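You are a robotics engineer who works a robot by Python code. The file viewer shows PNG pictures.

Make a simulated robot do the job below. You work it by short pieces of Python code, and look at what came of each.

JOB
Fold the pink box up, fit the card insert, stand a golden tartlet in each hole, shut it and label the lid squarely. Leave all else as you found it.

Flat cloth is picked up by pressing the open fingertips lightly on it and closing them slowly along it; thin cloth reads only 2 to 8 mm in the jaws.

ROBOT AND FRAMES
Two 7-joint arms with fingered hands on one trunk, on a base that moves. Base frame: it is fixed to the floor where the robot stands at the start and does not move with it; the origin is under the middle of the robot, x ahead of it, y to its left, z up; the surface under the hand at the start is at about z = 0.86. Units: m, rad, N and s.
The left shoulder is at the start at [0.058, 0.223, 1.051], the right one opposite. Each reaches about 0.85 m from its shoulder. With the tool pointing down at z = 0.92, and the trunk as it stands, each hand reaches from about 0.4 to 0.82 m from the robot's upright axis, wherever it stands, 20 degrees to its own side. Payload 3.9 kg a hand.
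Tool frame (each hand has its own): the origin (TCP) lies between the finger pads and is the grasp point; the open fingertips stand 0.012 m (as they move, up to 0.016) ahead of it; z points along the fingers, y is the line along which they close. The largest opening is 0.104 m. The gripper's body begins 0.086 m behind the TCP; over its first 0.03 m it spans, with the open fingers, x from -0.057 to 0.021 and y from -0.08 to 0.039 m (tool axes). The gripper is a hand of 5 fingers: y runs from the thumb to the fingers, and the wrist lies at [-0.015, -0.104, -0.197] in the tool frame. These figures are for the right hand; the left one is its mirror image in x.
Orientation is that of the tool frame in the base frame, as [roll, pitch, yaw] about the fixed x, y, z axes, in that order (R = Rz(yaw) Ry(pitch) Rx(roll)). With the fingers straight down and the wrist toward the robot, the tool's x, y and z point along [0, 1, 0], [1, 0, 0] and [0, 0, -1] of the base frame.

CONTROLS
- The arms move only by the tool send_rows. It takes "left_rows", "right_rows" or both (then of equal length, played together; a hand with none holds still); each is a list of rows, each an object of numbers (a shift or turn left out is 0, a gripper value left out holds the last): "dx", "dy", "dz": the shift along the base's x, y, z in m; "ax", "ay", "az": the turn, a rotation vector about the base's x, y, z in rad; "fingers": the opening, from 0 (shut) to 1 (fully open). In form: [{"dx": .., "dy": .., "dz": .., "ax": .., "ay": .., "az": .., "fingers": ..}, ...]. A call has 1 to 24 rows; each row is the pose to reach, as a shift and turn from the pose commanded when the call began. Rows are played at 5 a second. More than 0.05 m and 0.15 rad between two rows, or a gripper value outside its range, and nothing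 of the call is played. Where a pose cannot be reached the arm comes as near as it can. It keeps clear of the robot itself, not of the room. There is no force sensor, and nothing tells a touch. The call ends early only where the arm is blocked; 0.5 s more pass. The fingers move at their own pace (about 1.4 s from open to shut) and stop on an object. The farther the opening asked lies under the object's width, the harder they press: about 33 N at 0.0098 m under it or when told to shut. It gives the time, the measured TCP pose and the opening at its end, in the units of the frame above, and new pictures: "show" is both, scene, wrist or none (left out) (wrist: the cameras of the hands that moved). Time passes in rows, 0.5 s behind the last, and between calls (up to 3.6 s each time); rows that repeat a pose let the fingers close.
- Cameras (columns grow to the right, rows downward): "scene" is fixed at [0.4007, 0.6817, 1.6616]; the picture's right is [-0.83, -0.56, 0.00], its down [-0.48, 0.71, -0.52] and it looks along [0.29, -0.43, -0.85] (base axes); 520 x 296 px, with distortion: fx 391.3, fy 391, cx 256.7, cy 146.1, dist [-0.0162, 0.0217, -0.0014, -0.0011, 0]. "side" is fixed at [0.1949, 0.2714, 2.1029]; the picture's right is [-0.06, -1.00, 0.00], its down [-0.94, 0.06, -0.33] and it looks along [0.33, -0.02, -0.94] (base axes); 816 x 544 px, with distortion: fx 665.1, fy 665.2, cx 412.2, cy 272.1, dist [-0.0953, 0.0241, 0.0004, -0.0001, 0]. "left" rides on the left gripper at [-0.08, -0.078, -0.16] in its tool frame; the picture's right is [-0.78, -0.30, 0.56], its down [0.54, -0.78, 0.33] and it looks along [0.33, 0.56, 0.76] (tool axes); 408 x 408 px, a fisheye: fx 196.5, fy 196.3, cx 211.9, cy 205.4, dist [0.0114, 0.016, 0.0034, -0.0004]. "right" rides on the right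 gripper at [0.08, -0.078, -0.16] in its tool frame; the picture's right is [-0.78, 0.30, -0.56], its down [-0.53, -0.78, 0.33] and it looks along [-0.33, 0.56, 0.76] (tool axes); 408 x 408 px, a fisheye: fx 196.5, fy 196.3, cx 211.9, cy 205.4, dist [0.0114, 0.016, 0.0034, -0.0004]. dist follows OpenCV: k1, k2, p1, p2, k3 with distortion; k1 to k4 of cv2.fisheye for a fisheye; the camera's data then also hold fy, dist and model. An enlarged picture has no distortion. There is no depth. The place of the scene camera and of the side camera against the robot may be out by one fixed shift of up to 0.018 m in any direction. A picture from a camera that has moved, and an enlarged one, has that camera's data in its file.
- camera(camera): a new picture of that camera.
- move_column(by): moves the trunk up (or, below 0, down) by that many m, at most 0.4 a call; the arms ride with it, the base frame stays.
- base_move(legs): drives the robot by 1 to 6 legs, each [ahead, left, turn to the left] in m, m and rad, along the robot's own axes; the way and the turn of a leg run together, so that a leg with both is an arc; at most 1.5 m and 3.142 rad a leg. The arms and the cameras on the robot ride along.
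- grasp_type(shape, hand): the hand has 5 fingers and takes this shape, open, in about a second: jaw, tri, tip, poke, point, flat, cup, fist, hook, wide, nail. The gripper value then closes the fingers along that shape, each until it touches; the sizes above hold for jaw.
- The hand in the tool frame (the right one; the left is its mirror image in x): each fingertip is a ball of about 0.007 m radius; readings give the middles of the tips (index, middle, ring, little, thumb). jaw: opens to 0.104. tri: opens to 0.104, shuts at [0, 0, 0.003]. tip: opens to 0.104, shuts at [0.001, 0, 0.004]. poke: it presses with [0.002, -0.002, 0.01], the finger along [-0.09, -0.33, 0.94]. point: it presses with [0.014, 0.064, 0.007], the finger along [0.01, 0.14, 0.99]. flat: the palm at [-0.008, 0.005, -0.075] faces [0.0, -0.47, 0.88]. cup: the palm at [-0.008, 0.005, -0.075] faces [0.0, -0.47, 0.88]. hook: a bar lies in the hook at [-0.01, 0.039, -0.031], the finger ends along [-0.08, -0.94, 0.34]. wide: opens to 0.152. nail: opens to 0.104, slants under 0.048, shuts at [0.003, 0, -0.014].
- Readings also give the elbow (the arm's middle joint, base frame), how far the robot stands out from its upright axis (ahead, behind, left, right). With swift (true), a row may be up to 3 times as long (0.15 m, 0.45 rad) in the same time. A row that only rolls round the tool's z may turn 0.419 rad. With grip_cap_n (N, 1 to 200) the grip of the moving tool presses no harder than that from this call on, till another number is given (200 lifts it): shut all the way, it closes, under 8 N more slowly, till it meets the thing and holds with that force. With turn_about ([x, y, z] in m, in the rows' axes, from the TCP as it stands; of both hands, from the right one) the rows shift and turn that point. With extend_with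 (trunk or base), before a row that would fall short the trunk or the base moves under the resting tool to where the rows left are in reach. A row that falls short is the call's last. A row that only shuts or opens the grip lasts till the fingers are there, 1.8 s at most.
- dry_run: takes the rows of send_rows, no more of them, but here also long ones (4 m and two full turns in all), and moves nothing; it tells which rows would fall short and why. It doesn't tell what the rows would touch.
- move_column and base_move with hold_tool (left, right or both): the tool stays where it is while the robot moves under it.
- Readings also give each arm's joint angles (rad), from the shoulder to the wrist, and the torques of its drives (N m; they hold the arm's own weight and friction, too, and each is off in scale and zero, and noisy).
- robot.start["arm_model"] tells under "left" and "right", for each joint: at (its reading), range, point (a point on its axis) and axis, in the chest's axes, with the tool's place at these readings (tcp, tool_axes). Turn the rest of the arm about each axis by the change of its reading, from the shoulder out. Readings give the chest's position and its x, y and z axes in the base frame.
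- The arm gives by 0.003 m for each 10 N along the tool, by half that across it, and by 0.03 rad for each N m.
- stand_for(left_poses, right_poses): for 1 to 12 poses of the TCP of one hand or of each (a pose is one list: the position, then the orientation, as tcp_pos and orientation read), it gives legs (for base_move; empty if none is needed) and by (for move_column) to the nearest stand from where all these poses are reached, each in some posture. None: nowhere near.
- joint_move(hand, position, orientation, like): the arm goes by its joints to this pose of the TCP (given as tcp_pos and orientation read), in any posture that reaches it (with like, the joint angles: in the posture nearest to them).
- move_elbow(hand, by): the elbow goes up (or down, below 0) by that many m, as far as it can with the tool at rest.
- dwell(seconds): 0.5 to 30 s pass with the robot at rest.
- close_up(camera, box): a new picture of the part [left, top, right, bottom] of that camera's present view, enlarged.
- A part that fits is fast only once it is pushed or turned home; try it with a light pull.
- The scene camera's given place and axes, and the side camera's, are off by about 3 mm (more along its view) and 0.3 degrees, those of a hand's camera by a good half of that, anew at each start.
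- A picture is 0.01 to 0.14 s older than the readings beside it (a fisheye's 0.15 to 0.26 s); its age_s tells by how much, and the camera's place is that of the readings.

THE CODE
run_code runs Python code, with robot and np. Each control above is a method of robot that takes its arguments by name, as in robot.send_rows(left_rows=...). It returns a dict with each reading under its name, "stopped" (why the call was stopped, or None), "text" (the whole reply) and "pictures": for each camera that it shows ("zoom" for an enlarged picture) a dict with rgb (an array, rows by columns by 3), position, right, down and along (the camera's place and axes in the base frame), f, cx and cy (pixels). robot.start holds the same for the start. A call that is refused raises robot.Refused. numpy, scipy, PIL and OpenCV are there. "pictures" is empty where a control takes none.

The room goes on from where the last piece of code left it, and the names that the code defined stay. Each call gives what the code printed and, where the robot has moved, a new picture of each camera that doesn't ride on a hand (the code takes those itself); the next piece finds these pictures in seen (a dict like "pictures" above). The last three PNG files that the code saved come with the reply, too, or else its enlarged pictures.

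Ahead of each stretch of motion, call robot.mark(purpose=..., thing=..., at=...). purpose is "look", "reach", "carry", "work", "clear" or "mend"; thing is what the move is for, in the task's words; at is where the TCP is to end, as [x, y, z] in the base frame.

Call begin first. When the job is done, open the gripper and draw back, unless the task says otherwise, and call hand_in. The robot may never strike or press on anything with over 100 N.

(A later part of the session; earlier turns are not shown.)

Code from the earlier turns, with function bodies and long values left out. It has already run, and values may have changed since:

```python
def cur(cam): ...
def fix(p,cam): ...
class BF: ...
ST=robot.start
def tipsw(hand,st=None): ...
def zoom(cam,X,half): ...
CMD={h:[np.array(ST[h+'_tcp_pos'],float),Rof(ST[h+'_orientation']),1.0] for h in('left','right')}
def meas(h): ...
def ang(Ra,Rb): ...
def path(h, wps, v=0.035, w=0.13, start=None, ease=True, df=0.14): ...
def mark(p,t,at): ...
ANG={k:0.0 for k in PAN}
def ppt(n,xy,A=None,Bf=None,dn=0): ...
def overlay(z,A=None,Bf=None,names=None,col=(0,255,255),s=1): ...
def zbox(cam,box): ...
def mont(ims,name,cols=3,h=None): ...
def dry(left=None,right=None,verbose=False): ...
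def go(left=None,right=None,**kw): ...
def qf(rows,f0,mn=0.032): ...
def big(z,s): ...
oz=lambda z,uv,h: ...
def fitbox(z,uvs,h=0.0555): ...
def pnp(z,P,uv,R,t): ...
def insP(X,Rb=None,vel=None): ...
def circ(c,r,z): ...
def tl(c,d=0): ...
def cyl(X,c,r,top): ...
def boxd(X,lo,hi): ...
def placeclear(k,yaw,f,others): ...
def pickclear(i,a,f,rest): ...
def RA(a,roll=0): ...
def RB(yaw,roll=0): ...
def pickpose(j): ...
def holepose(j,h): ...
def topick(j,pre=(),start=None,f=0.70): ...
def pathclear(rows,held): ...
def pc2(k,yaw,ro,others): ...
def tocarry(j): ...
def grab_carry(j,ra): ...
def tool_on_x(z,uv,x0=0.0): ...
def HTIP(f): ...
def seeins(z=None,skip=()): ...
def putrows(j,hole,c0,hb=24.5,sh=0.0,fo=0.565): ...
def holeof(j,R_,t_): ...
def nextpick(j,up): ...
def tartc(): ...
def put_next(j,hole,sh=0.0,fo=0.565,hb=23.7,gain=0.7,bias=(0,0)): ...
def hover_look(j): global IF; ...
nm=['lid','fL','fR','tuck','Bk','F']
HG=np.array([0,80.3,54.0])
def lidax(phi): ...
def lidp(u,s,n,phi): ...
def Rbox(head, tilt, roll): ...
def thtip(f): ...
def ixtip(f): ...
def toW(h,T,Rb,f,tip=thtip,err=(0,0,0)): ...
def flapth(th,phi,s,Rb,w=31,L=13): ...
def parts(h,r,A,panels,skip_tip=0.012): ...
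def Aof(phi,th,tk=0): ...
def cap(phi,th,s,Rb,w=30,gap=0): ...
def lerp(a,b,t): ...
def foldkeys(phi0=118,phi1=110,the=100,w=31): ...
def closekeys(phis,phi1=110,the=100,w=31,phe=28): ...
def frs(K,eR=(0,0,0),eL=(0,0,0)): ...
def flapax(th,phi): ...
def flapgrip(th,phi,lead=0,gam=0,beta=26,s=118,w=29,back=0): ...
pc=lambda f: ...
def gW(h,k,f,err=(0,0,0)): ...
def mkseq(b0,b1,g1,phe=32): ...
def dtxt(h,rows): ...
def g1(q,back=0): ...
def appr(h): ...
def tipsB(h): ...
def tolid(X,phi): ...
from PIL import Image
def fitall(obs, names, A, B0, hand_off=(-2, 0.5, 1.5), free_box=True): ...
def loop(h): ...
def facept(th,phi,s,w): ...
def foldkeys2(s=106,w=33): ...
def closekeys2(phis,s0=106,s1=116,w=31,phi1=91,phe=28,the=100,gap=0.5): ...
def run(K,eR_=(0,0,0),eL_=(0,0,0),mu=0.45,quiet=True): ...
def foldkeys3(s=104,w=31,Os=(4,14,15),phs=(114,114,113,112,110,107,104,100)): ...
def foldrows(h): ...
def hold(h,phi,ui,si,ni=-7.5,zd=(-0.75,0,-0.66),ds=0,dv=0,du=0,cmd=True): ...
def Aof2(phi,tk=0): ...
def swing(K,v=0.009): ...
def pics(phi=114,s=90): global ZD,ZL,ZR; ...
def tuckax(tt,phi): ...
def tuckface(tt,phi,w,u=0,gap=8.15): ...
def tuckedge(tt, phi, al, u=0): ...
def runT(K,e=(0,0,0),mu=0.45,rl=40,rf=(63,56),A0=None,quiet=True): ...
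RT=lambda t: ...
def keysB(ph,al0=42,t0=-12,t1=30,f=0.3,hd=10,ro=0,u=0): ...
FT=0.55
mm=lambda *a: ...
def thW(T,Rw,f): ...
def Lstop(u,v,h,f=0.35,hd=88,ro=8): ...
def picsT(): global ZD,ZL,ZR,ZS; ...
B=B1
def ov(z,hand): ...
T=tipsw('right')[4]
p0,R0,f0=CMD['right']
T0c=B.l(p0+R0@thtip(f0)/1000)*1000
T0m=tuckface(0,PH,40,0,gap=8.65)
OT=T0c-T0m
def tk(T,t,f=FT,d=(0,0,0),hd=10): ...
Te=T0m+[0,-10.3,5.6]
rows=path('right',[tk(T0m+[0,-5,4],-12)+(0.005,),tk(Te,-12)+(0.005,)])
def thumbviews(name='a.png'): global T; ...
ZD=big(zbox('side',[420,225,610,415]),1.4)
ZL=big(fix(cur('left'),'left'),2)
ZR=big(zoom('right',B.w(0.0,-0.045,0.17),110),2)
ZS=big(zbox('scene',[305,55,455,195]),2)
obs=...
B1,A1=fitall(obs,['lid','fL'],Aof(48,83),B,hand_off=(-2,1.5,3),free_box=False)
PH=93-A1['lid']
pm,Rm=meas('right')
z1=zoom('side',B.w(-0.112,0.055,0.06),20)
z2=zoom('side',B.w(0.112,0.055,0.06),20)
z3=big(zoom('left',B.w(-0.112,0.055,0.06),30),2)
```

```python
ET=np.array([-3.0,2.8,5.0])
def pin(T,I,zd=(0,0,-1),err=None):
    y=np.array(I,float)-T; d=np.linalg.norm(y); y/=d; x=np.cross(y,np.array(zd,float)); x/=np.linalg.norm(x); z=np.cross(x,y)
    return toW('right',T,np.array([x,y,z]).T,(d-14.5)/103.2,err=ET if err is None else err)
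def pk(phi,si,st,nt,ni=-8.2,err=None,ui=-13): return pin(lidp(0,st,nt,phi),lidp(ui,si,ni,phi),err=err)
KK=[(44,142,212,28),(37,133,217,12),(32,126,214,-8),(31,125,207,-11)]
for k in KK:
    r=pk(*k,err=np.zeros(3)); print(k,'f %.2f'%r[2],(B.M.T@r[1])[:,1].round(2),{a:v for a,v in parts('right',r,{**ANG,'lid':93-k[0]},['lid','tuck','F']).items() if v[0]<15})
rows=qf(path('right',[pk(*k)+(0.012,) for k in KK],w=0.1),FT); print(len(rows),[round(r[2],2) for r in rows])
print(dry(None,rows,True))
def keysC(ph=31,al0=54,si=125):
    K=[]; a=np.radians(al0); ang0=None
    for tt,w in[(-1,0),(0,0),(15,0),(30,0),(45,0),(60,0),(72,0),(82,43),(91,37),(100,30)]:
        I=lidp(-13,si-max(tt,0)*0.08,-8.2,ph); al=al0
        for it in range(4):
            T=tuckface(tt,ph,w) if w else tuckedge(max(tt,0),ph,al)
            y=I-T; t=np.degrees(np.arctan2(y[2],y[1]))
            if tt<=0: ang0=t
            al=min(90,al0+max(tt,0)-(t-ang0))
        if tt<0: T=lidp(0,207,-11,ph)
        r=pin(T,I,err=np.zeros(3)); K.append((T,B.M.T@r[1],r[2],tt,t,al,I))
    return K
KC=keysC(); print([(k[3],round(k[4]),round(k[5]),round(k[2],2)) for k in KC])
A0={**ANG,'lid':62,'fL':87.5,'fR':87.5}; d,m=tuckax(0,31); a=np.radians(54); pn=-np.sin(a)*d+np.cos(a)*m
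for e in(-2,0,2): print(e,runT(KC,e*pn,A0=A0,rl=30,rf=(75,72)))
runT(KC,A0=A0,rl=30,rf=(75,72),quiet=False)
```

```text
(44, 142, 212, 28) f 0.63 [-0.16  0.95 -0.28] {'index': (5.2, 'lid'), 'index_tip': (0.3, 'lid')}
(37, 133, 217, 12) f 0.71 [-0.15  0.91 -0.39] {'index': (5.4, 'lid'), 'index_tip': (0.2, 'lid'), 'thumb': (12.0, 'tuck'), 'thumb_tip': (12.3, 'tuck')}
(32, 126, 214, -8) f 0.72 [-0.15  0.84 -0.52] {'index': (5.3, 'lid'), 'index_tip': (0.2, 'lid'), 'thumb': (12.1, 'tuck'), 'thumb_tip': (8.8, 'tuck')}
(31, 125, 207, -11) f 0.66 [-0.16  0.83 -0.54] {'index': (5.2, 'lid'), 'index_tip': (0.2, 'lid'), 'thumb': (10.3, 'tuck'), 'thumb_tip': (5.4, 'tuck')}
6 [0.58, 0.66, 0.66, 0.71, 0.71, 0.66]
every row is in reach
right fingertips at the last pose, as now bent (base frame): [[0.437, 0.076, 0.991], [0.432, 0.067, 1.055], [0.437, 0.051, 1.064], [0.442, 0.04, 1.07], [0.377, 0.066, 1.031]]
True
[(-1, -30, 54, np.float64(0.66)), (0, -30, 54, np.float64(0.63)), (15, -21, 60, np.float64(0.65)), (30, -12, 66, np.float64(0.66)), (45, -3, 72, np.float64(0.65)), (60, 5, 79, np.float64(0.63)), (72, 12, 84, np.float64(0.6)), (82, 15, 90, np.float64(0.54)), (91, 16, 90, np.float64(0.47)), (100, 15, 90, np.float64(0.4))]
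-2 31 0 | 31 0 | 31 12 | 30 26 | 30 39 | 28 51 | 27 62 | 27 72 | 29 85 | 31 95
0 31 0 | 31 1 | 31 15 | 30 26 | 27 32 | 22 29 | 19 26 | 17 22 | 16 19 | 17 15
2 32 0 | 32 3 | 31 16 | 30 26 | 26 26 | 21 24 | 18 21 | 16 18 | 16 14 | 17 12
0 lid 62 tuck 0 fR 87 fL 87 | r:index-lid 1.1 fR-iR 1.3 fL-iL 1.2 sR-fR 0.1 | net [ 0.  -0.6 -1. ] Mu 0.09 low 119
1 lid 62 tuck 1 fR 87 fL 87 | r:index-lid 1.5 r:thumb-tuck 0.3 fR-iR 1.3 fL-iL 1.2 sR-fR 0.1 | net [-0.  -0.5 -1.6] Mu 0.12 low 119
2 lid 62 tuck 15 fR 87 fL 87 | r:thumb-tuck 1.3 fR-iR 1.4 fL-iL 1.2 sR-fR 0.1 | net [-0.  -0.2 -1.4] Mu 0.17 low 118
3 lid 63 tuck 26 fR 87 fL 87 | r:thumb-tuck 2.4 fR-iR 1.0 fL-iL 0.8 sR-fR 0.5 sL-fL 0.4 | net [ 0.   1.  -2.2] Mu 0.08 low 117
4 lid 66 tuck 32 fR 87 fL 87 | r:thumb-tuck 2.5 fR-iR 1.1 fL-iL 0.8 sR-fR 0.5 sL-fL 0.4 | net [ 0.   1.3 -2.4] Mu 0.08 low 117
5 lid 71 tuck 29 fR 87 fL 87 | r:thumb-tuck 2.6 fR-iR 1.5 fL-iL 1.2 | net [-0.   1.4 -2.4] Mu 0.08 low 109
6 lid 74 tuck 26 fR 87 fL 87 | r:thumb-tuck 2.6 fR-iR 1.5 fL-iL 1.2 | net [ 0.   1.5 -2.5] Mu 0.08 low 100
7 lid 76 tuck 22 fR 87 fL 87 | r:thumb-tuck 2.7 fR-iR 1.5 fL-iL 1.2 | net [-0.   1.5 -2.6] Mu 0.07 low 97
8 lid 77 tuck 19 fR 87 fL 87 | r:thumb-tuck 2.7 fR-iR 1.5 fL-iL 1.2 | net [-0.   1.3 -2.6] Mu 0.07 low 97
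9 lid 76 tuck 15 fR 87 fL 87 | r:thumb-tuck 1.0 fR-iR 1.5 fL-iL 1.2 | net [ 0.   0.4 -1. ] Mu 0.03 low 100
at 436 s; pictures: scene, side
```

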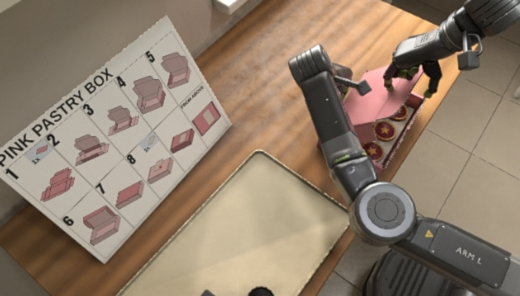

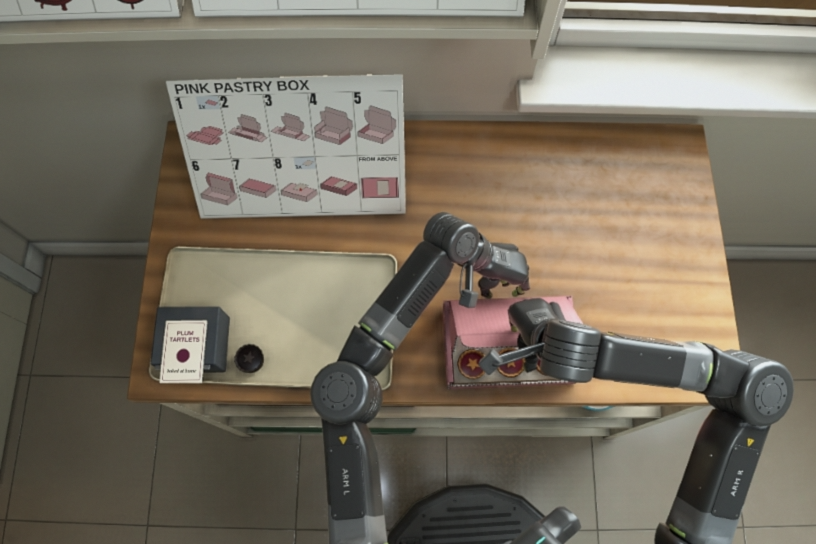

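```python
for al0 in(12,20,28,36,44):
    KC=keysC(al0=al0); a=np.radians(al0); d,m=tuckax(0,31); T=tuckedge(0,31,al0)+5*(np.cos(a)*d+np.sin(a)*m); r=pin(T,lidp(-13,125,-8.2,31),err=np.zeros(3)); KC[0]=(T,B.M.T@r[1],r[2])
    for mu in(0.45,0.75): print(al0,mu,runT(KC,A0=A0,rl=30,rf=(75,72),mu=mu))
```

```text
12 0.45 31 0 | 31 0 | 31 14 | 31 28 | 31 43 | 31 58 | 31 70 | 31 82 | 31 90 | 31 98
12 0.75 31 0 | 31 0 | 31 15 | 31 29 | 31 44 | 31 60 | 31 72 | 31 82 | 31 90 | 32 98
20 0.45 31 0 | 31 0 | 31 15 | 31 29 | 31 44 | 30 59 | 30 71 | 31 82 | 31 90 | 31 98
20 0.75 31 0 | 31 0 | 31 15 | 31 29 | 31 44 | 30 59 | 30 71 | 31 82 | 31 90 | 32 98
28 0.45 31 0 | 31 0 | 31 15 | 31 29 | 30 43 | 30 58 | 29 70 | 30 80 | 31 90 | 31 98
28 0.75 31 0 | 31 0 | 31 15 | 31 29 | 30 43 | 30 58 | 30 70 | 31 82 | 31 90 | 32 98
36 0.45 31 0 | 31 1 | 31 15 | 30 28 | 30 42 | 29 56 | 29 68 | 30 79 | 31 90 | 31 98
36 0.75 31 0 | 31 0 | 31 15 | 31 29 | 30 43 | 30 57 | 29 69 | 31 82 | 31 90 | 32 98
44 0.45 31 0 | 31 1 | 31 15 | 30 27 | 29 41 | 25 42 | 20 36 | 18 30 | 17 26 | 17 21
44 0.75 31 0 | 31 1 | 31 15 | 30 28 | 30 42 | 30 56 | 29 68 | 31 81 | 31 90 | 32 98
at 436 s; pictures: none, as the robot has not moved
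```

```python
KK=[(44,142,212,28),(37,133,216,13),(32.5,127,214,0),(31,125,211.5,-3.6)]
rows=qf(path('right',[pk(*k)+(0.011,) for k in KK],w=0.09),FT); print(len(rows),[round(r[2],2) for r in rows])
rows=rows+[rows[-1]]
mark('mend','tuck flap of the lid',rows[-1][0]); go(None,rows)
ZD=big(zbox('side',[420,225,610,415]),1.4); ZR=big(zoom('right',B.w(0.0,-0.06,0.14),110),2); ZS=big(zbox('scene',[305,55,455,195]),2); ZL=big(zoom('left',B.w(-0.01,0.07,0.05),70),2)
Image.fromarray(ZD['rgb']).save('a.png'); Image.fromarray(np.hstack([ZL['rgb'],ZR['rgb']])).save('b.png'); Image.fromarray(ZS['rgb']).save('c.png')
print(tolid(tipsB('right'),31).round(1),ST['right_fingertips'])
```

```text
5 [0.58, 0.64, 0.71, 0.71, 0.71]
left tcp [0.5564 0.07   0.9028] err mm [-2.3  0.3 -1.2] rot [ 0.1  0.1 -0.1] w 0.0344 elbow [0.3541, 0.3593, 1.0516] q [1.737, 0.129, -1.339, 0.855, 1.972, -1.391, -0.798]
right tcp [0.4052 0.0725 1.0123] err mm [-1.9  0.3 -0.5] rot [ 0.1  0.  -0.1] w 0.0744 elbow [0.3187, -0.2233, 1.1572] q [2.093, 0.4, -1.421, 1.667, 1.773, -1.749, 1.157]
t 437.7 chest [-0.0085, 0.1098, 1.0547]
[[-16.3 123.6 -11.8]
 [ -3.6 214.   -7.8]] [[-0.0003, 0.0465, 0.0033], [-0.0092, -0.0042, -0.0474], [-0.0247, -0.0073, -0.0547], [-0.037, -0.0076, -0.0616], [0.0004, -0.0449, 0.0025]]
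at 438 s; pictures: scene, side, a.png, b.png, c.png
```

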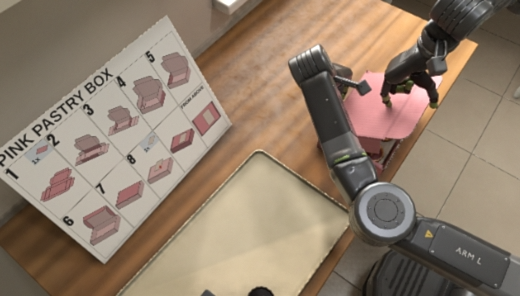

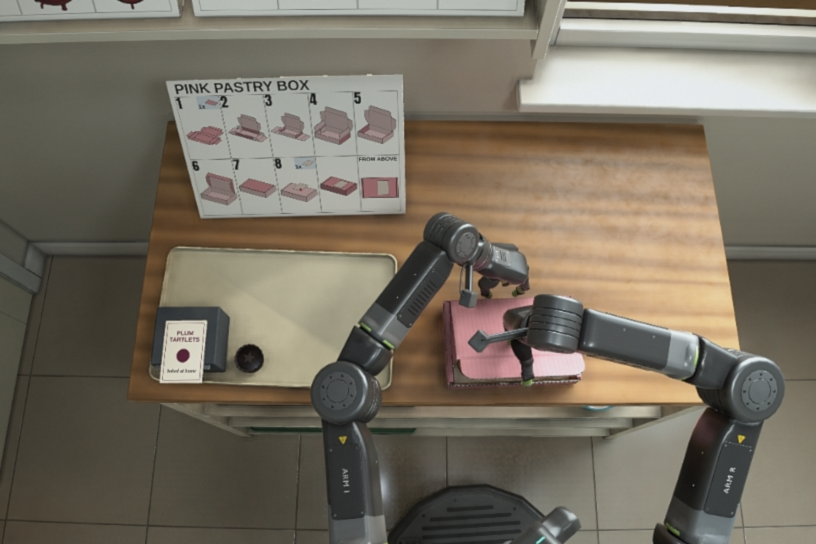

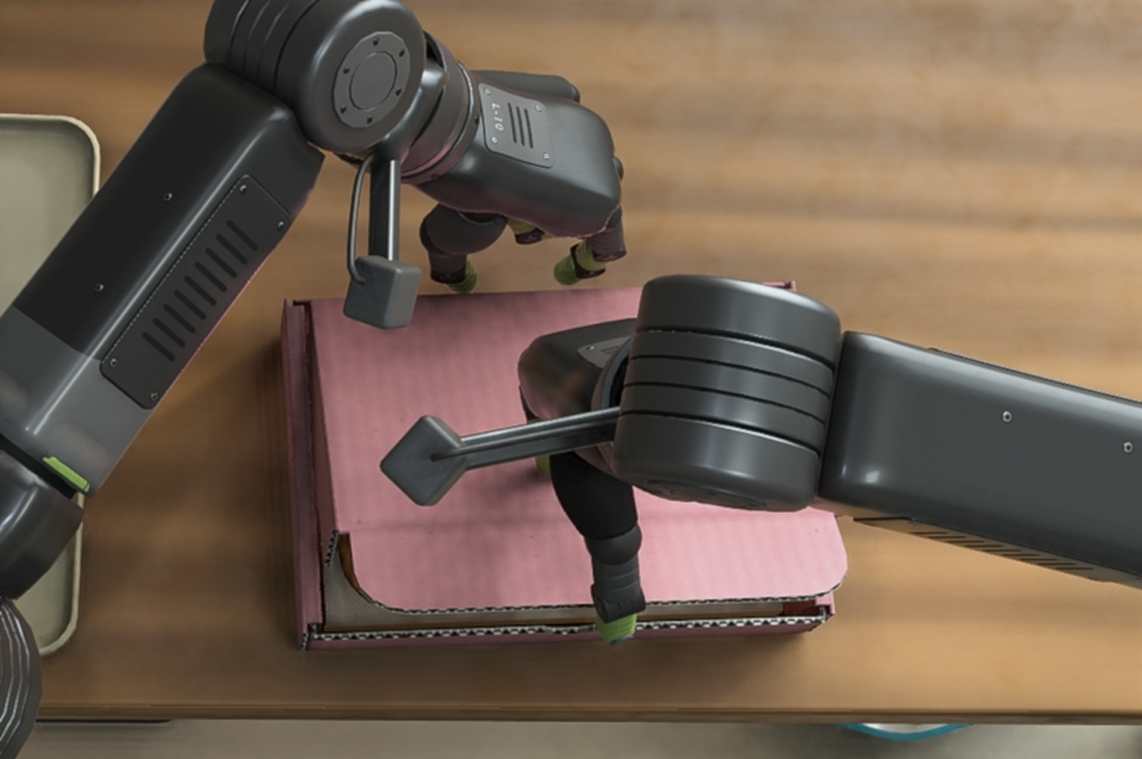

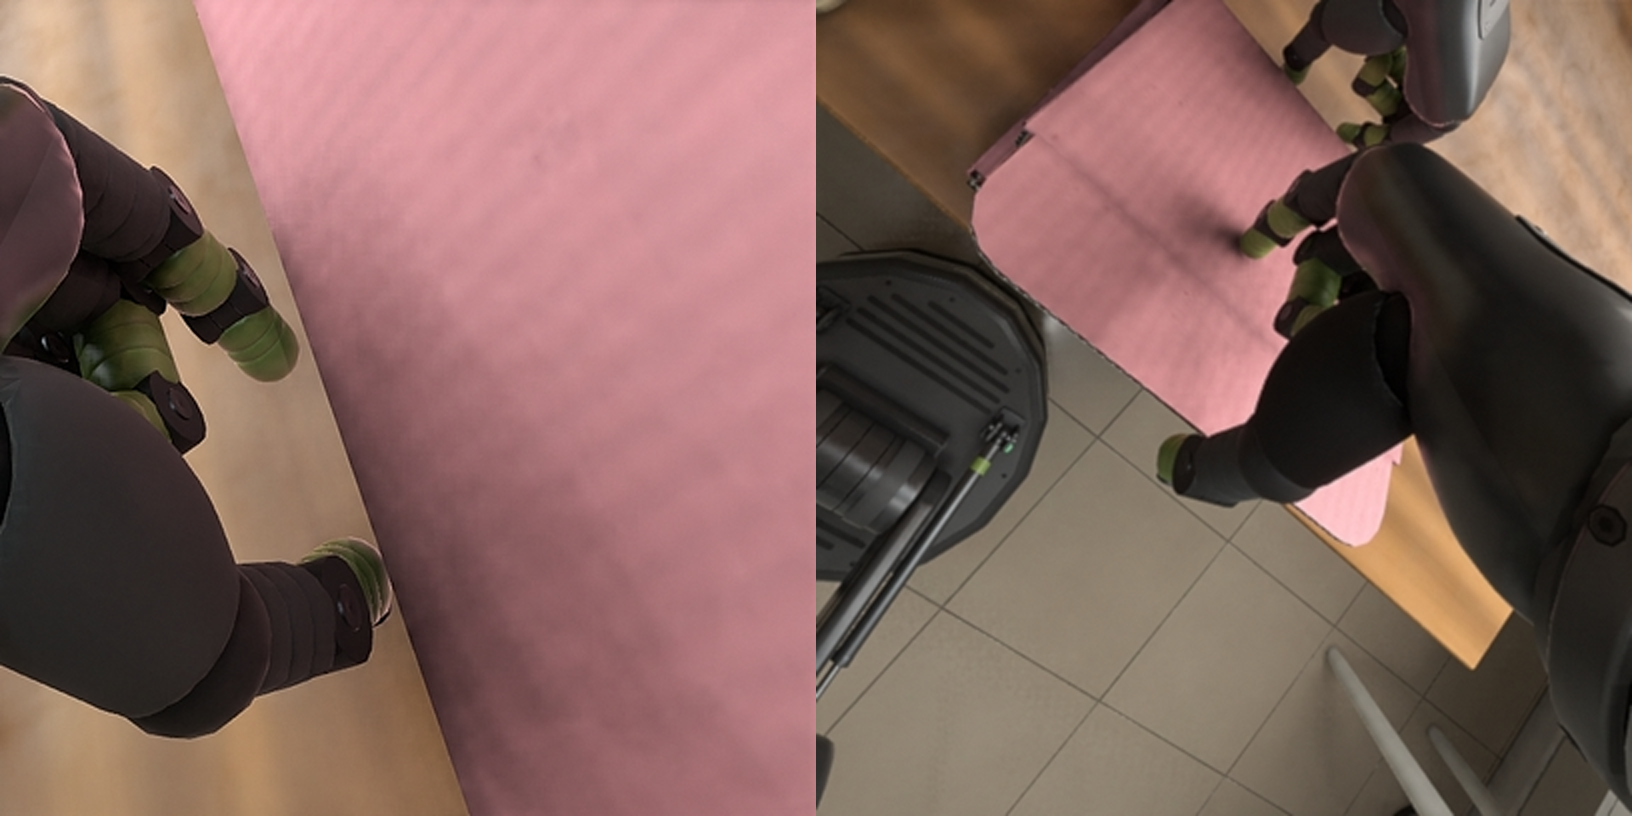

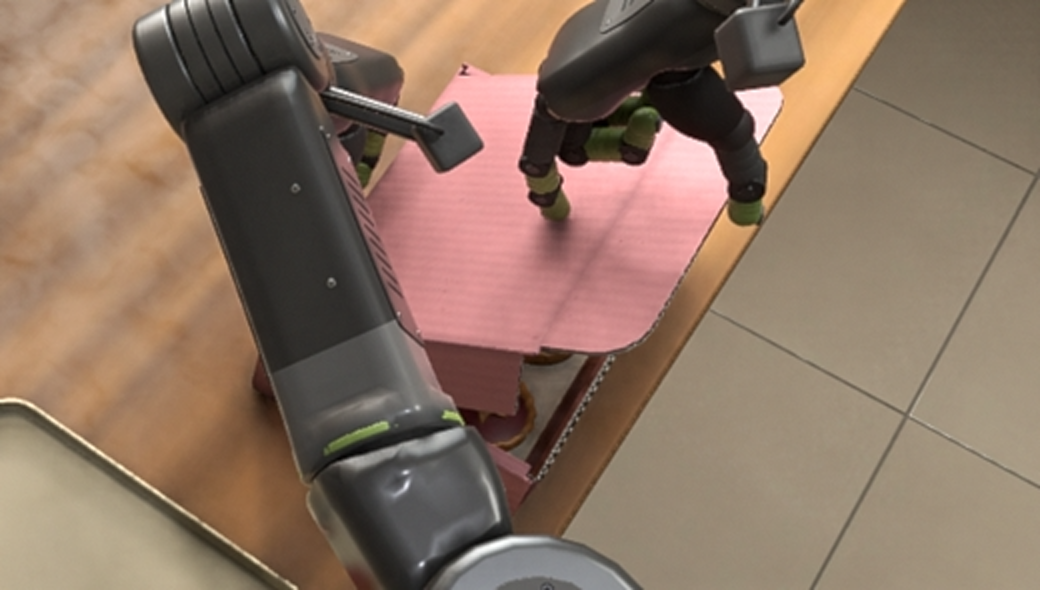

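```python
obs=[(ZD,'B',(-112.3,75,55.5),(305,305),0),(ZD,'B',(112.3,75,55.5),(779,288),0),(ZD,'B',(-112.3,-75,55.5),(322,622),0),
(ZD,'lid',(-108.5,282.5),(335,531),0),(ZD,'fL',(-152,261),(326,565),0),(ZS,'lid',(-108.5,282.5),(541,351),0),(ZS,'fL',(-152,261),(517,414),0),(ZS,'B',(-112.3,-75,55.5),(531,465),0),
(ZR,'lid',(-108.5,282.5),(1024-816,122),1),(ZR,'lid',(108.5,282.5),(1400-816,462),1)]
B1,A1=fitall(obs,['lid','fL'],Aof(31,86),B,hand_off=(-2,1.5,2.5),free_box=False)
ANG.update(A1); PH=93-A1['lid']; ANG['fR']=ANG['fL']
print(PH,tolid(tipsB('right'),PH).round(1))
thumbviews()
for s in(199,): print(B.l(ppt('tuck',[(0,329.5)]))*1000)
```

```text
box [0.4637 0.0614 0.86  ] -1.06 {'lid': 61.5, 'fL': 85.9} [ 0.2  0.4  0.5  0.4  0.8  0.6  2.1  0.4  0.7 -0.6 -3.7  2.5 -2.5  0.2  1.3  0.4  1.5 -1.1 -0.1 -1.5]
31.54721071665599 [[-16.3 123.7 -10.6]
 [ -3.6 214.1  -5.8]]
[[ -0.     -89.5775 157.7182]]
at 438 s; pictures: a.png
```

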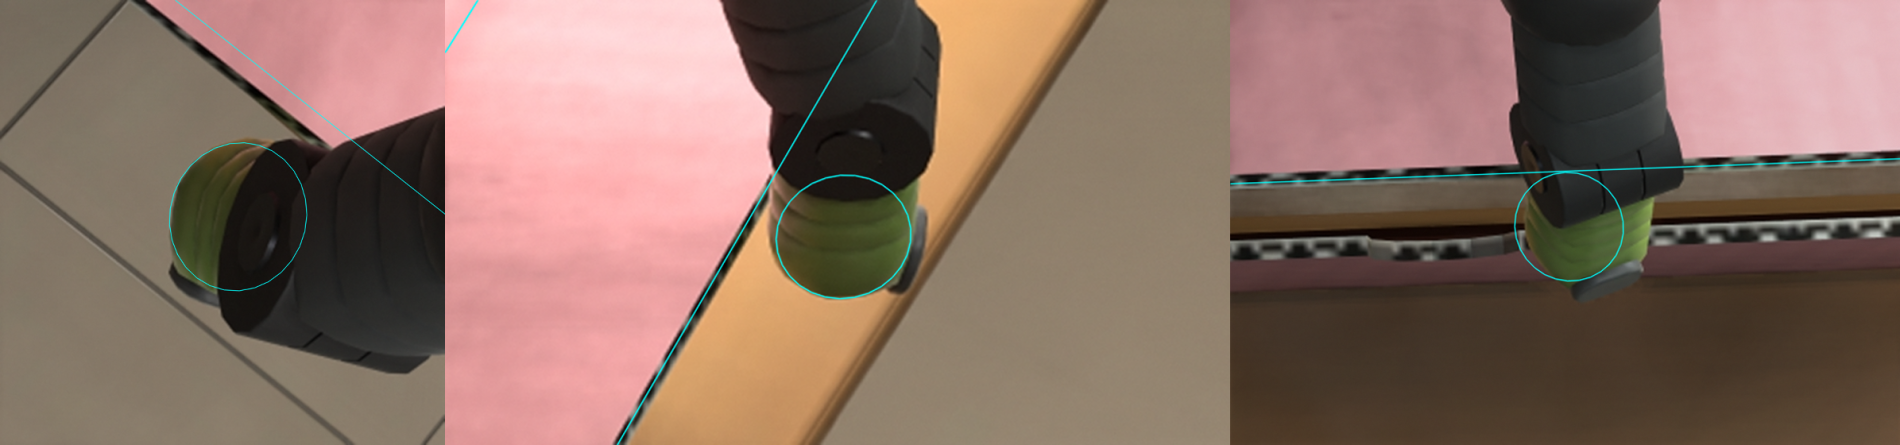

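```python
za=big(zoom('right',ppt('tuck',[(-100,305)])[0],35),2); zb=big(zoom('right',ppt('tuck',[(100,305)])[0],35),2)
Bh=BF(B.c+B.M@np.array([-2,1.5,0])/1000,B.th)
Image.fromarray(np.hstack([overlay(za,ANG,Bh,names=['tuck','lid']),overlay(zb,ANG,Bh,names=['tuck','lid'])])).save('a.png')
zc=zoom('side',ppt('tuck',[(-100,305)])[0],20); ze=zoom('side',ppt('tuck',[(100,305)])[0],20); zf=zoom('scene',ppt('tuck',[(-100,305)])[0],22)
mont([overlay(z,names=['tuck','lid','fL']) for z in(zc,ze,zf)],'b.png',3,450)
print(B.l(za['position'])*1000)
```

```text
[-88.8862 -66.128  329.6998]
at 438 s; pictures: a.png, b.png
```

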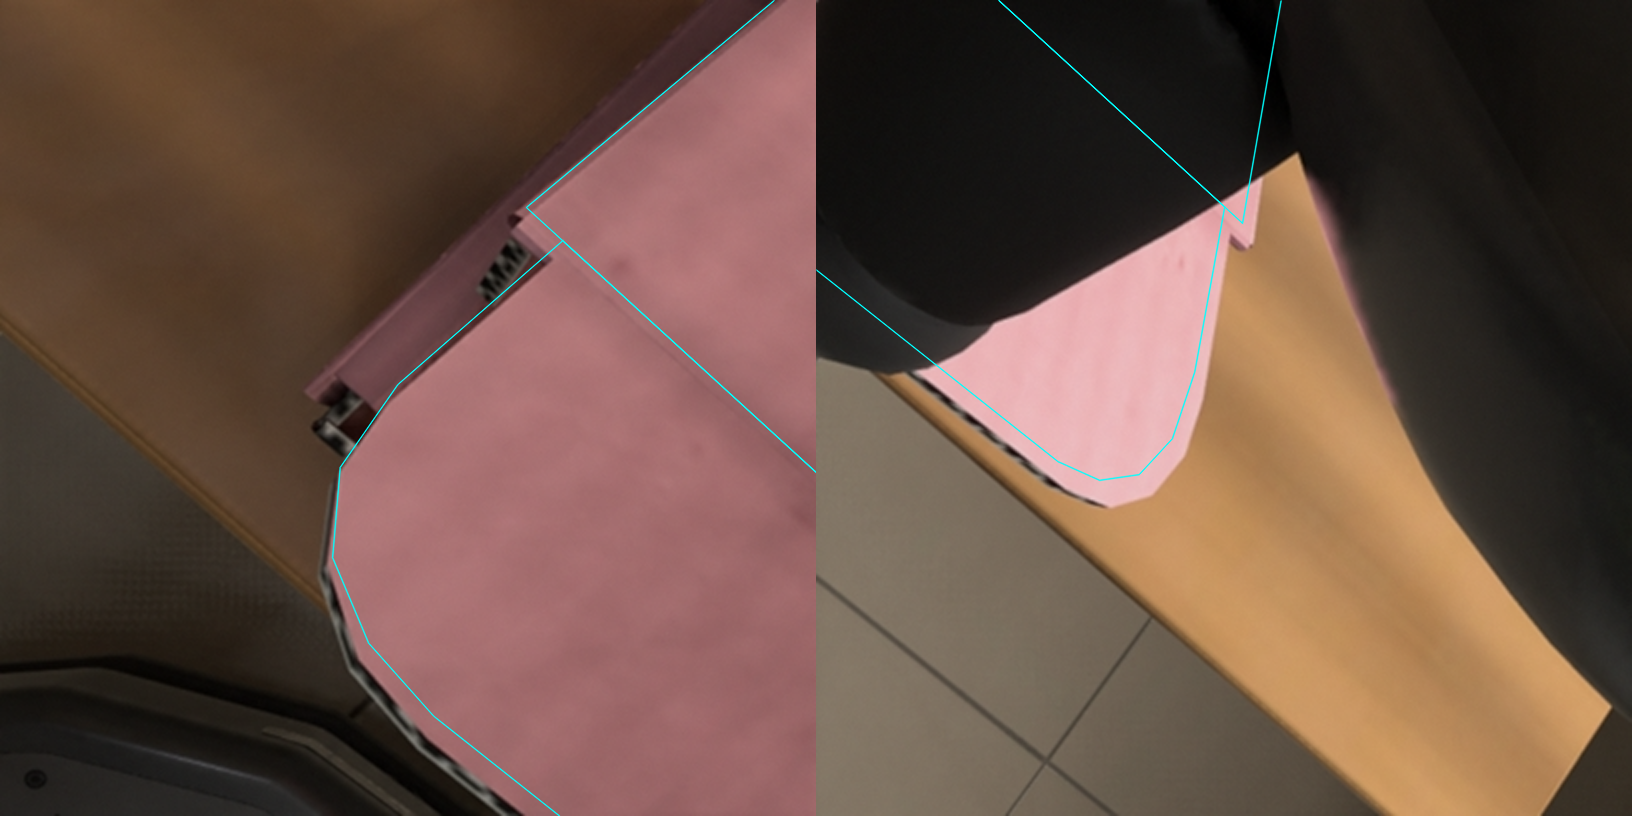

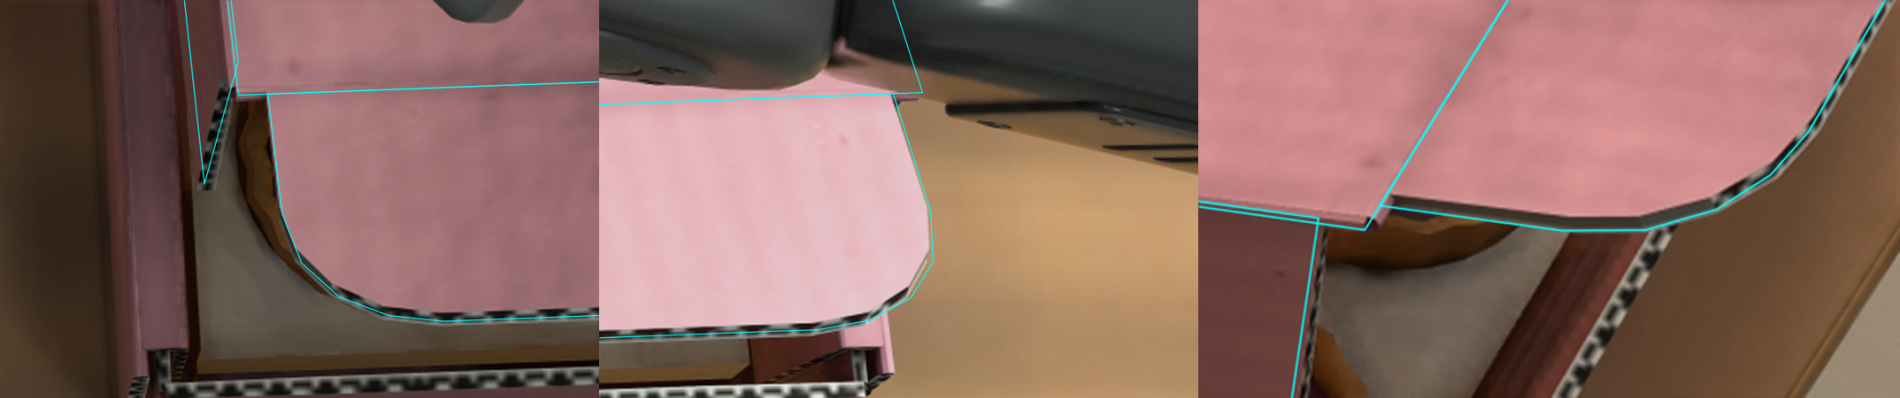

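```python
def ontop(z,uv,dn):
    es,en=lidax(PH); o=B.l(z['position'])*1000; X=B.l(oz(z,uv,1.0))*1000; d=X-o; t=((HG+dn*en-o)@en)/(d@en); return tolid(o+t*d,PH)[0]
for dn in(-1.15,-3,-5,-7):
    Ls=[ontop(za,q,dn) for q in[(553,262),(396,394)]]; Rs_=[ontop(zb,(q[0]-816,q[1]),dn) for q in[(1229,255),(1201,408)]]
    Fr=[ontop(za,q,dn) for q in[(420,738),(524,816)]]+[ontop(zb,(q[0]-816,q[1]),dn) for q in[(1066,487),(915,372)]]
    print(dn,'left',[round(p[0],1) for p in Ls],'right',[round(p[0],1) for p in Rs_],'front s',[(round(p[0]),round(p[1],1)) for p in Fr])
w=[B.l(oz(zc,(275*zc['rgb'].shape[1]/599,150*zc['rgb'].shape[1]/599),0.86+0.146))*1000,B.l(oz(ze,((910-599)*ze['rgb'].shape[1]/599,150*ze['rgb'].shape[1]/599),0.86+0.146))*1000]; print(w)
```

```text
-1.15 left [np.float64(-105.0), np.float64(-105.4)] right [np.float64(103.8), np.float64(103.6)] front s [(-84, np.float64(200.4)), (-73, np.float64(200.2)), (82, np.float64(200.1)), (53, np.float64(200.5))]
-3 left [np.float64(-104.8), np.float64(-105.2)] right [np.float64(101.6), np.float64(101.4)] front s [(-84, np.float64(201.2)), (-73, np.float64(201.0)), (80, np.float64(200.9)), (51, np.float64(201.3))]
-5 left [np.float64(-104.6), np.float64(-105.0)] right [np.float64(99.1), np.float64(98.9)] front s [(-84, np.float64(202.1)), (-73, np.float64(201.8)), (77, np.float64(201.8)), (49, np.float64(202.2))]
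-7 left [np.float64(-104.4), np.float64(-104.7)] right [np.float64(96.7), np.float64(96.5)] front s [(-84, np.float64(203.0)), (-73, np.float64(202.7)), (75, np.float64(202.7)), (47, np.float64(203.0))]
[array([-104.4237,  -60.8323,  146.    ]), array([102.095 , -60.9704, 146.    ])]
at 438 s; pictures: none, as the robot has not moved
```

```python
p0,R0,f0=CMD['right']; T0c=B.l(p0+R0@thtip(f0)/1000)*1000; OT=T0c-lidp(0,211.3,-2.8,PH); DD=14.5+103.2*f0; print(OT.round(1),f0,DD)
def tuckkey(T,phi,ni=-7.6,dv=0,err=None):
    s_,n_=tolid(T,phi)[0,1:]; ds=np.sqrt(DD**2-13**2-(n_-ni)**2); I=lidp(T[0]-13,s_-ds,ni,phi); sh=np.array([0,dv,0])
    r=pin(T+sh,I+sh,err=OT if err is None else err); y=I-T
    return (r[0],r[1],f0),np.degrees(np.arctan2(y[2],y[1]))
def edgeT(tt,phi,al): d,m=tuckax(tt,phi); a=np.radians(al); return lidp(0,152,0,phi)+47*d+1.15*m+7.6*(np.cos(a)*d+np.sin(a)*m)
K=[]; t0=tuckkey(edgeT(0,PH,26),PH)[1]
for tt,dv,ni in[(0,0,-7.6),(9,2.5,-7.8),(20,5,-8.2),(33,7,-8.8),(47,8,-9.2),(60,9,-9.5)]:
    al=26
    for it in range(4): r,t=tuckkey(edgeT(tt,PH,al),PH,ni,dv); al=26+tt-(t-t0)
    K.append(r); print(tt,round(t),round(al),edgeT(tt,PH,al).round(1))
print('turn to first',np.degrees(ang(R0,K[0][1])).round(1),(B.M.T@(K[0][0]-p0)*1000).round(1))
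rows=[K[0]]+path('right',[k+(0.006,) for k in K[1:]],start=K[0],w=0.09); print(len(rows))
mark('work','tuck flap of the lid',rows[-1][0]); go(None,rows)
def picsT():
    global ZD,ZL,ZR,ZS
    ZD=big(zbox('side',[420,225,610,415]),1.4); ZR=big(zoom('right',B.w(0.0,-0.07,0.10),95),2); ZS=big(zbox('scene',[305,55,455,195]),2); ZL=big(zoom('left',B.w(-0.01,0.07,0.05),70),2)
    Image.fromarray(ZD['rgb']).save('a.png'); Image.fromarray(np.hstack([ZL['rgb'],ZR['rgb']])).save('b.png'); Image.fromarray(ZS['rgb']).save('c.png')
picsT(); print(tipsB('right').round(1),tipsB('left').round(1))
```

```text
[-3.   2.   4.1] 0.7082586645506109 87.59229418162305
0 -29 26 [  0.  -92.8 165.5]
9 -24 30 [  0.  -96.9 158.6]
20 -17 34 [   0.  -100.4  149.5]
33 -9 39 [   0.  -102.3  138.1]
47 -2 45 [   0.  -101.4  125.9]
60 4 52 [  0.  -98.1 115.2]
turn to first 1.5 [-0.   5.  -2.5]
9
left tcp [0.5563 0.0697 0.9026] err mm [-2.4 -0.  -1.4] rot [ 0.1  0.1 -0.1] w 0.0344 elbow [0.3541, 0.3593, 1.0516] q [1.735, 0.127, -1.339, 0.852, 1.972, -1.391, -0.799]
right tcp [0.418  0.0709 0.9843] err mm [-2.  -0.9 -0.7] rot [-0.1  0.   0.1] w 0.0758 elbow [0.3004, -0.2628, 1.1555] q [2.11, 0.527, -1.501, 2.143, 1.258, -1.56, 1.496]
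t 440.0 chest [-0.0089, 0.1096, 1.0549]
[[-14.8  -1.8 122.2]
 [ -2.1 -89.9 117.7]] [[ 14.3  92.2  39.5]
 [-35.4  91.   39.4]]
at 440 s; pictures: scene, side, a.png, b.png, c.png
```

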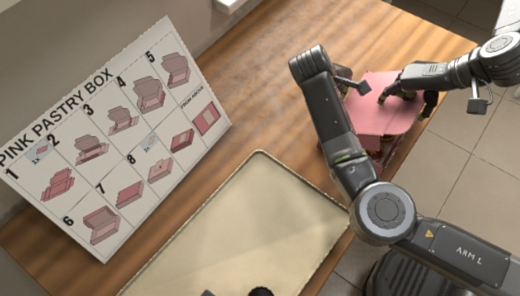

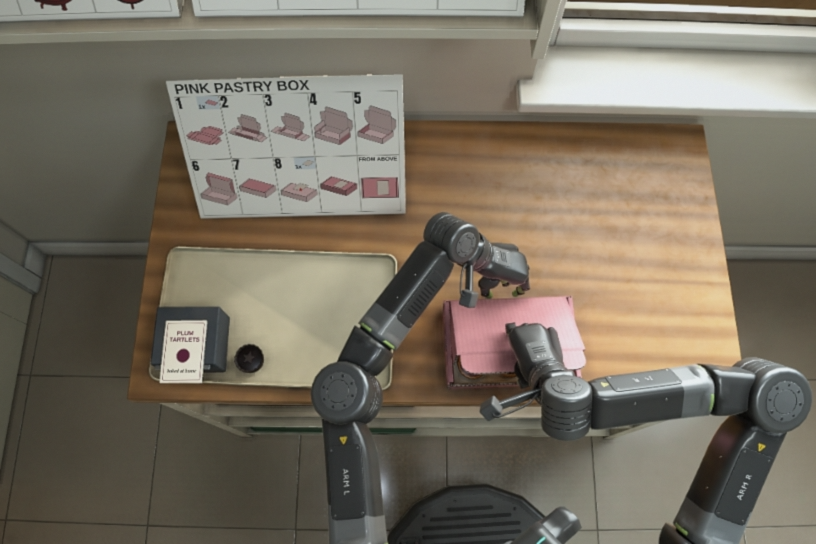

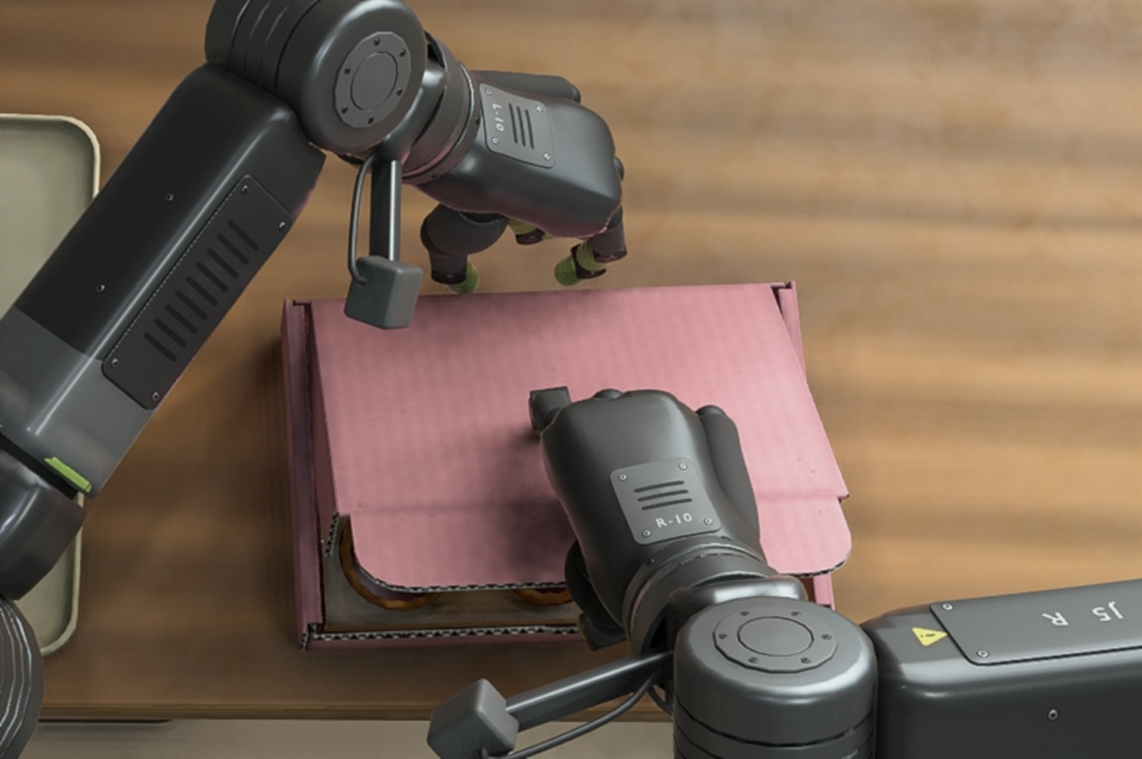

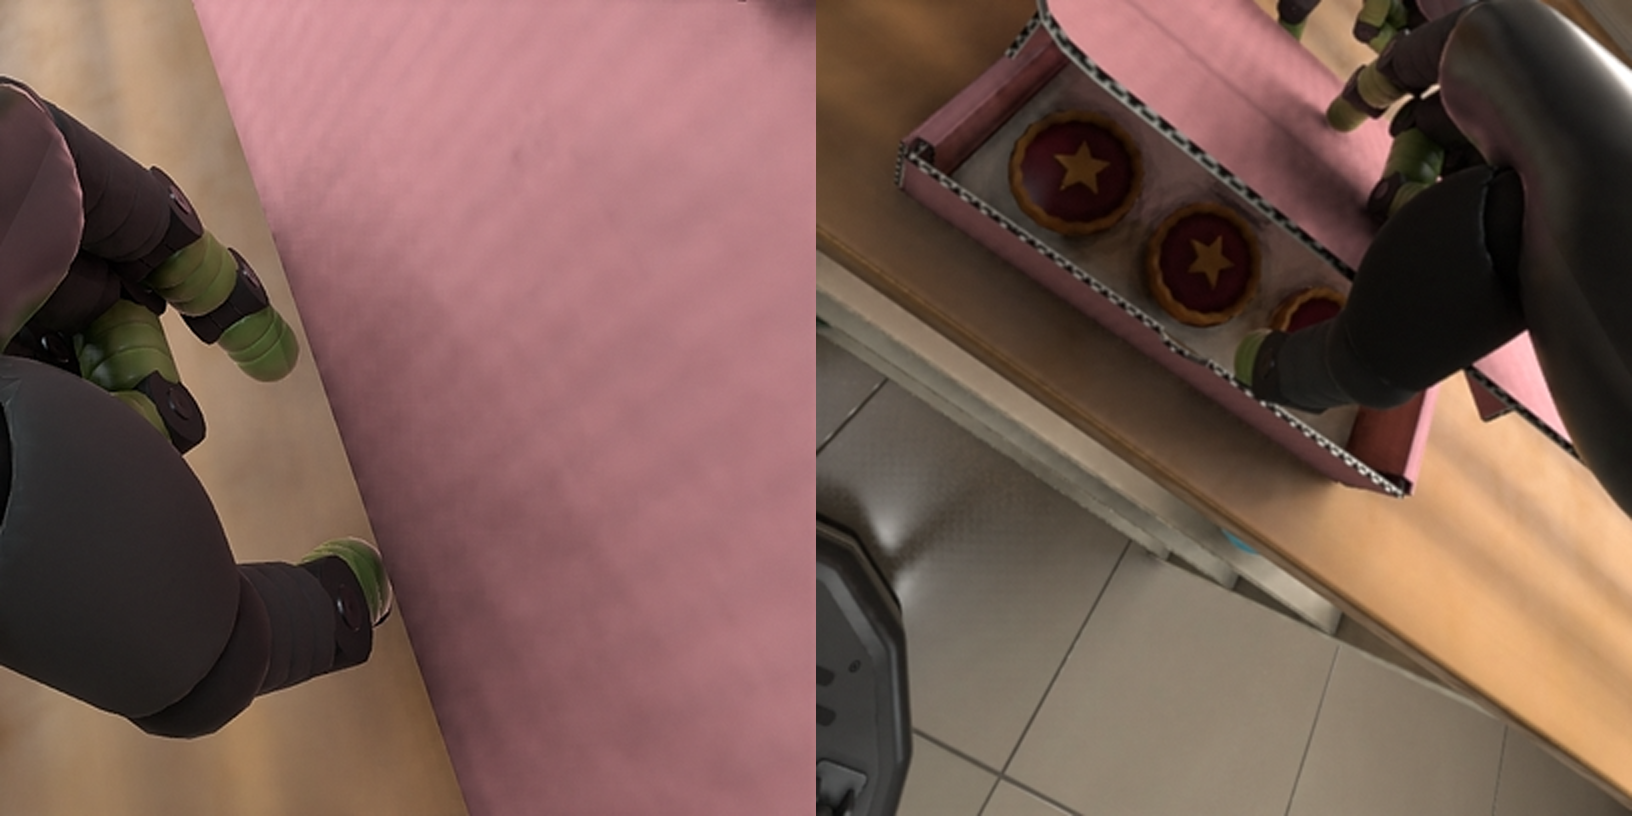

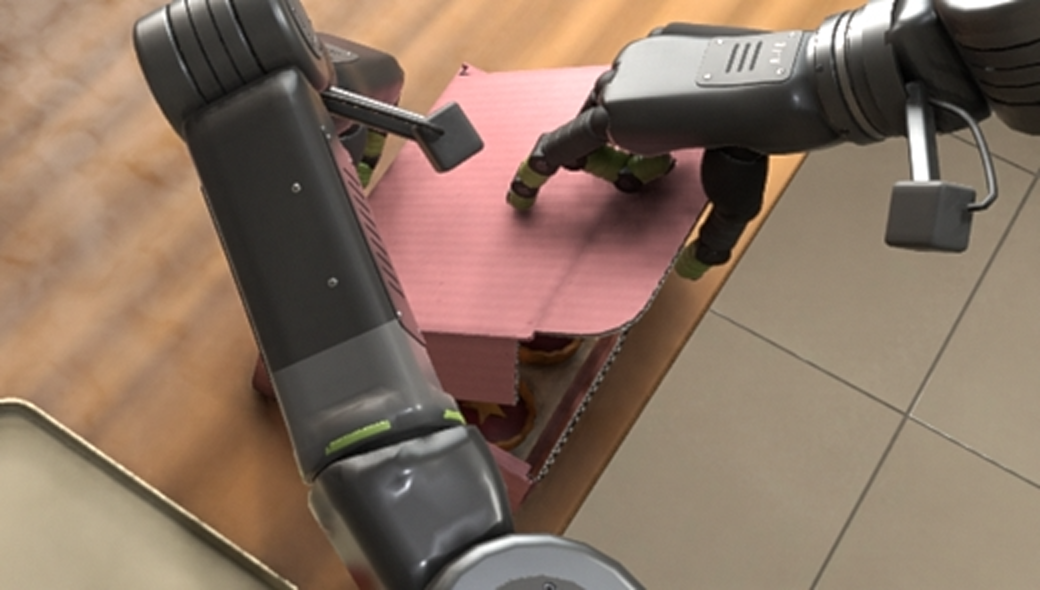

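```python
obs=[(ZD,'B',(-112.3,75,55.5),(305,305),0),(ZD,'B',(112.3,75,55.5),(779,288),0),(ZD,'B',(-112.3,-75,55.5),(322,622),0),
(ZD,'lid',(-108.5,282.5),(336,514),0),(ZD,'lid',(108.5,282.5),(848,497),0),(ZD,'fL',(-152,261),(326,556),0),(ZS,'fL',(-152,261),(515,403),0),(ZS,'B',(-112.3,-75,55.5),(531,465),0),(ZD,'tuck',(-82,329.5),(404,590),0)]
B1,A1=fitall(obs,['lid','fL','tuck'],Aof(35,86),B,free_box=False)
ANG.update(A1); PH=93-A1['lid']; ANG['fR']=ANG['fL']
print(PH,tolid(tipsB('right'),PH).round(1)); pm,Rm=meas('right'); print(parts('right',(pm,Rm,f0),ANG,['lid','tuck']))
ET=np.array([-3.0,2.3,3.5])
def Vkey(tt,phi,rho,w=38,d=19.7,dv=0,gap=8.75,hd=3,err=None):
    dd,m=tuckax(tt,phi); I=lidp(0,152,0,phi)+w*dd+gap*m+[0,dv,0]; t=rho-(phi-tt); Rb=Rbox(hd,t,0); f=(d-14.5)/103.2
    return I-Rb@(ixtip(f)-thtip(f)),Rb,f,t
def keysV(ph=41,TT=(0,12,25,38,52,65,77,88,98),RH=(35,35,33,30,24,12,0,-12,-24),dvs=None):
    return [Vkey(tt,ph,rho,dv=0 if dvs is None else dvs[i]) for i,(tt,rho) in enumerate(zip(TT,RH))]
KV=keysV(); print([round(k[3]) for k in KV])
A0={**ANG,'lid':52,'tuck':0,'fL':86,'fR':86}
for k,tt in zip(KV,(0,12,25,38,52,65,77,88,98)): print(tt,{a:v[0] for a,v in parts('right',toW('right',*k[:3]),{**A0,'tuck':tt},['lid','tuck','F']).items() if v[0]<12})
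for e in[(0,0,0),(0,-5,0),(0,4,0),(0,0,-4)]: print(e,runT(KV,e,A0=A0,rl=25,rf=(75,72)))
print('mu .3',runT(KV,A0=A0,rl=25,rf=(75,72),mu=0.3))
print(dtxt('right',[toW('right',*k[:3],err=ET) for k in KV]))
```

```text
box [0.4637 0.0614 0.86  ] -1.06 {'lid': 57.7, 'fL': 85.5, 'tuck': -0.2} [ 0.2  0.4  0.5  0.4  0.8  0.6  1.8  0.5  0.1 -0.3  0.8 -0.7 -1.4  0.3  1.3  0.4  4.4  0. ]
35.33482990480836 [[-14.8 106.5  -8.1]
 [ -2.1 175.7  46.5]]
{'palm': (43.2, 'tuck'), 'wrist': (60.7, 'tuck'), 'cam': (107.7, 'tuck'), 'index': (6.4, 'lid'), 'index_tip': (2.0, 'lid'), 'curl': (6.0, 'tuck'), 'thumb': (-4.9, 'tuck'), 'thumb_tip': (33.8, 'tuck')}
[-6, 6, 17, 27, 35, 36, 36, 35, 33]
0 {'index': 11.7, 'index_tip': 1.3, 'thumb': 7.0, 'thumb_tip': -0.5}
12 {'index': 11.7, 'index_tip': 1.2, 'thumb': 7.0, 'thumb_tip': -0.5}
25 {'index': 11.7, 'index_tip': 1.2, 'thumb': 7.3, 'thumb_tip': -0.3}
38 {'index': 11.7, 'index_tip': 1.2, 'thumb': 7.8, 'thumb_tip': 0.1}
52 {'index': 11.6, 'index_tip': 1.2, 'thumb': 8.9, 'thumb_tip': 1.1}
65 {'index': 11.1, 'index_tip': 1.2, 'thumb': 11.3, 'thumb_tip': 3.4}
77 {'index': 10.1, 'index_tip': 1.2, 'thumb_tip': 5.9}
88 {'index': 8.7, 'index_tip': 1.2, 'thumb_tip': 8.6}
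98 {'index': 6.9, 'index_tip': 1.2, 'thumb_tip': 11.1}
(0, 0, 0) 42 3 | 41 9 | 40 16 | 39 27 | 39 41 | 39 53 | 39 69 | 39 81 | 38 92
(0, -5, 0) 41 3 | 40 10 | 39 15 | 37 18 | 36 26 | 36 40 | 37 55 | 37 71 | 37 84
(0, 4, 0) 44 5 | 40 2 | 38 5 | 36 9 | 34 15 | 31 12 | 29 10 | 27 8 | 25 4
(0, 0, -4) 40 -3 | 39 3 | 36 5 | 34 9 | 32 12 | 29 11 | 27 10 | 25 7 | 23 2
mu .3 42 3 | 41 8 | 39 13 | 36 12 | 33 12 | 31 12 | 28 10 | 26 8 | 25 4
right hand would fall short: row 6, 7, 8 (row 6: joint 4 at its end (1 is at the shoulder); short by 0.01 m and 0.035 rad; another posture of the arm reaches the last pose; with extend_with the robot
at 440 s; pictures: scene, side
```

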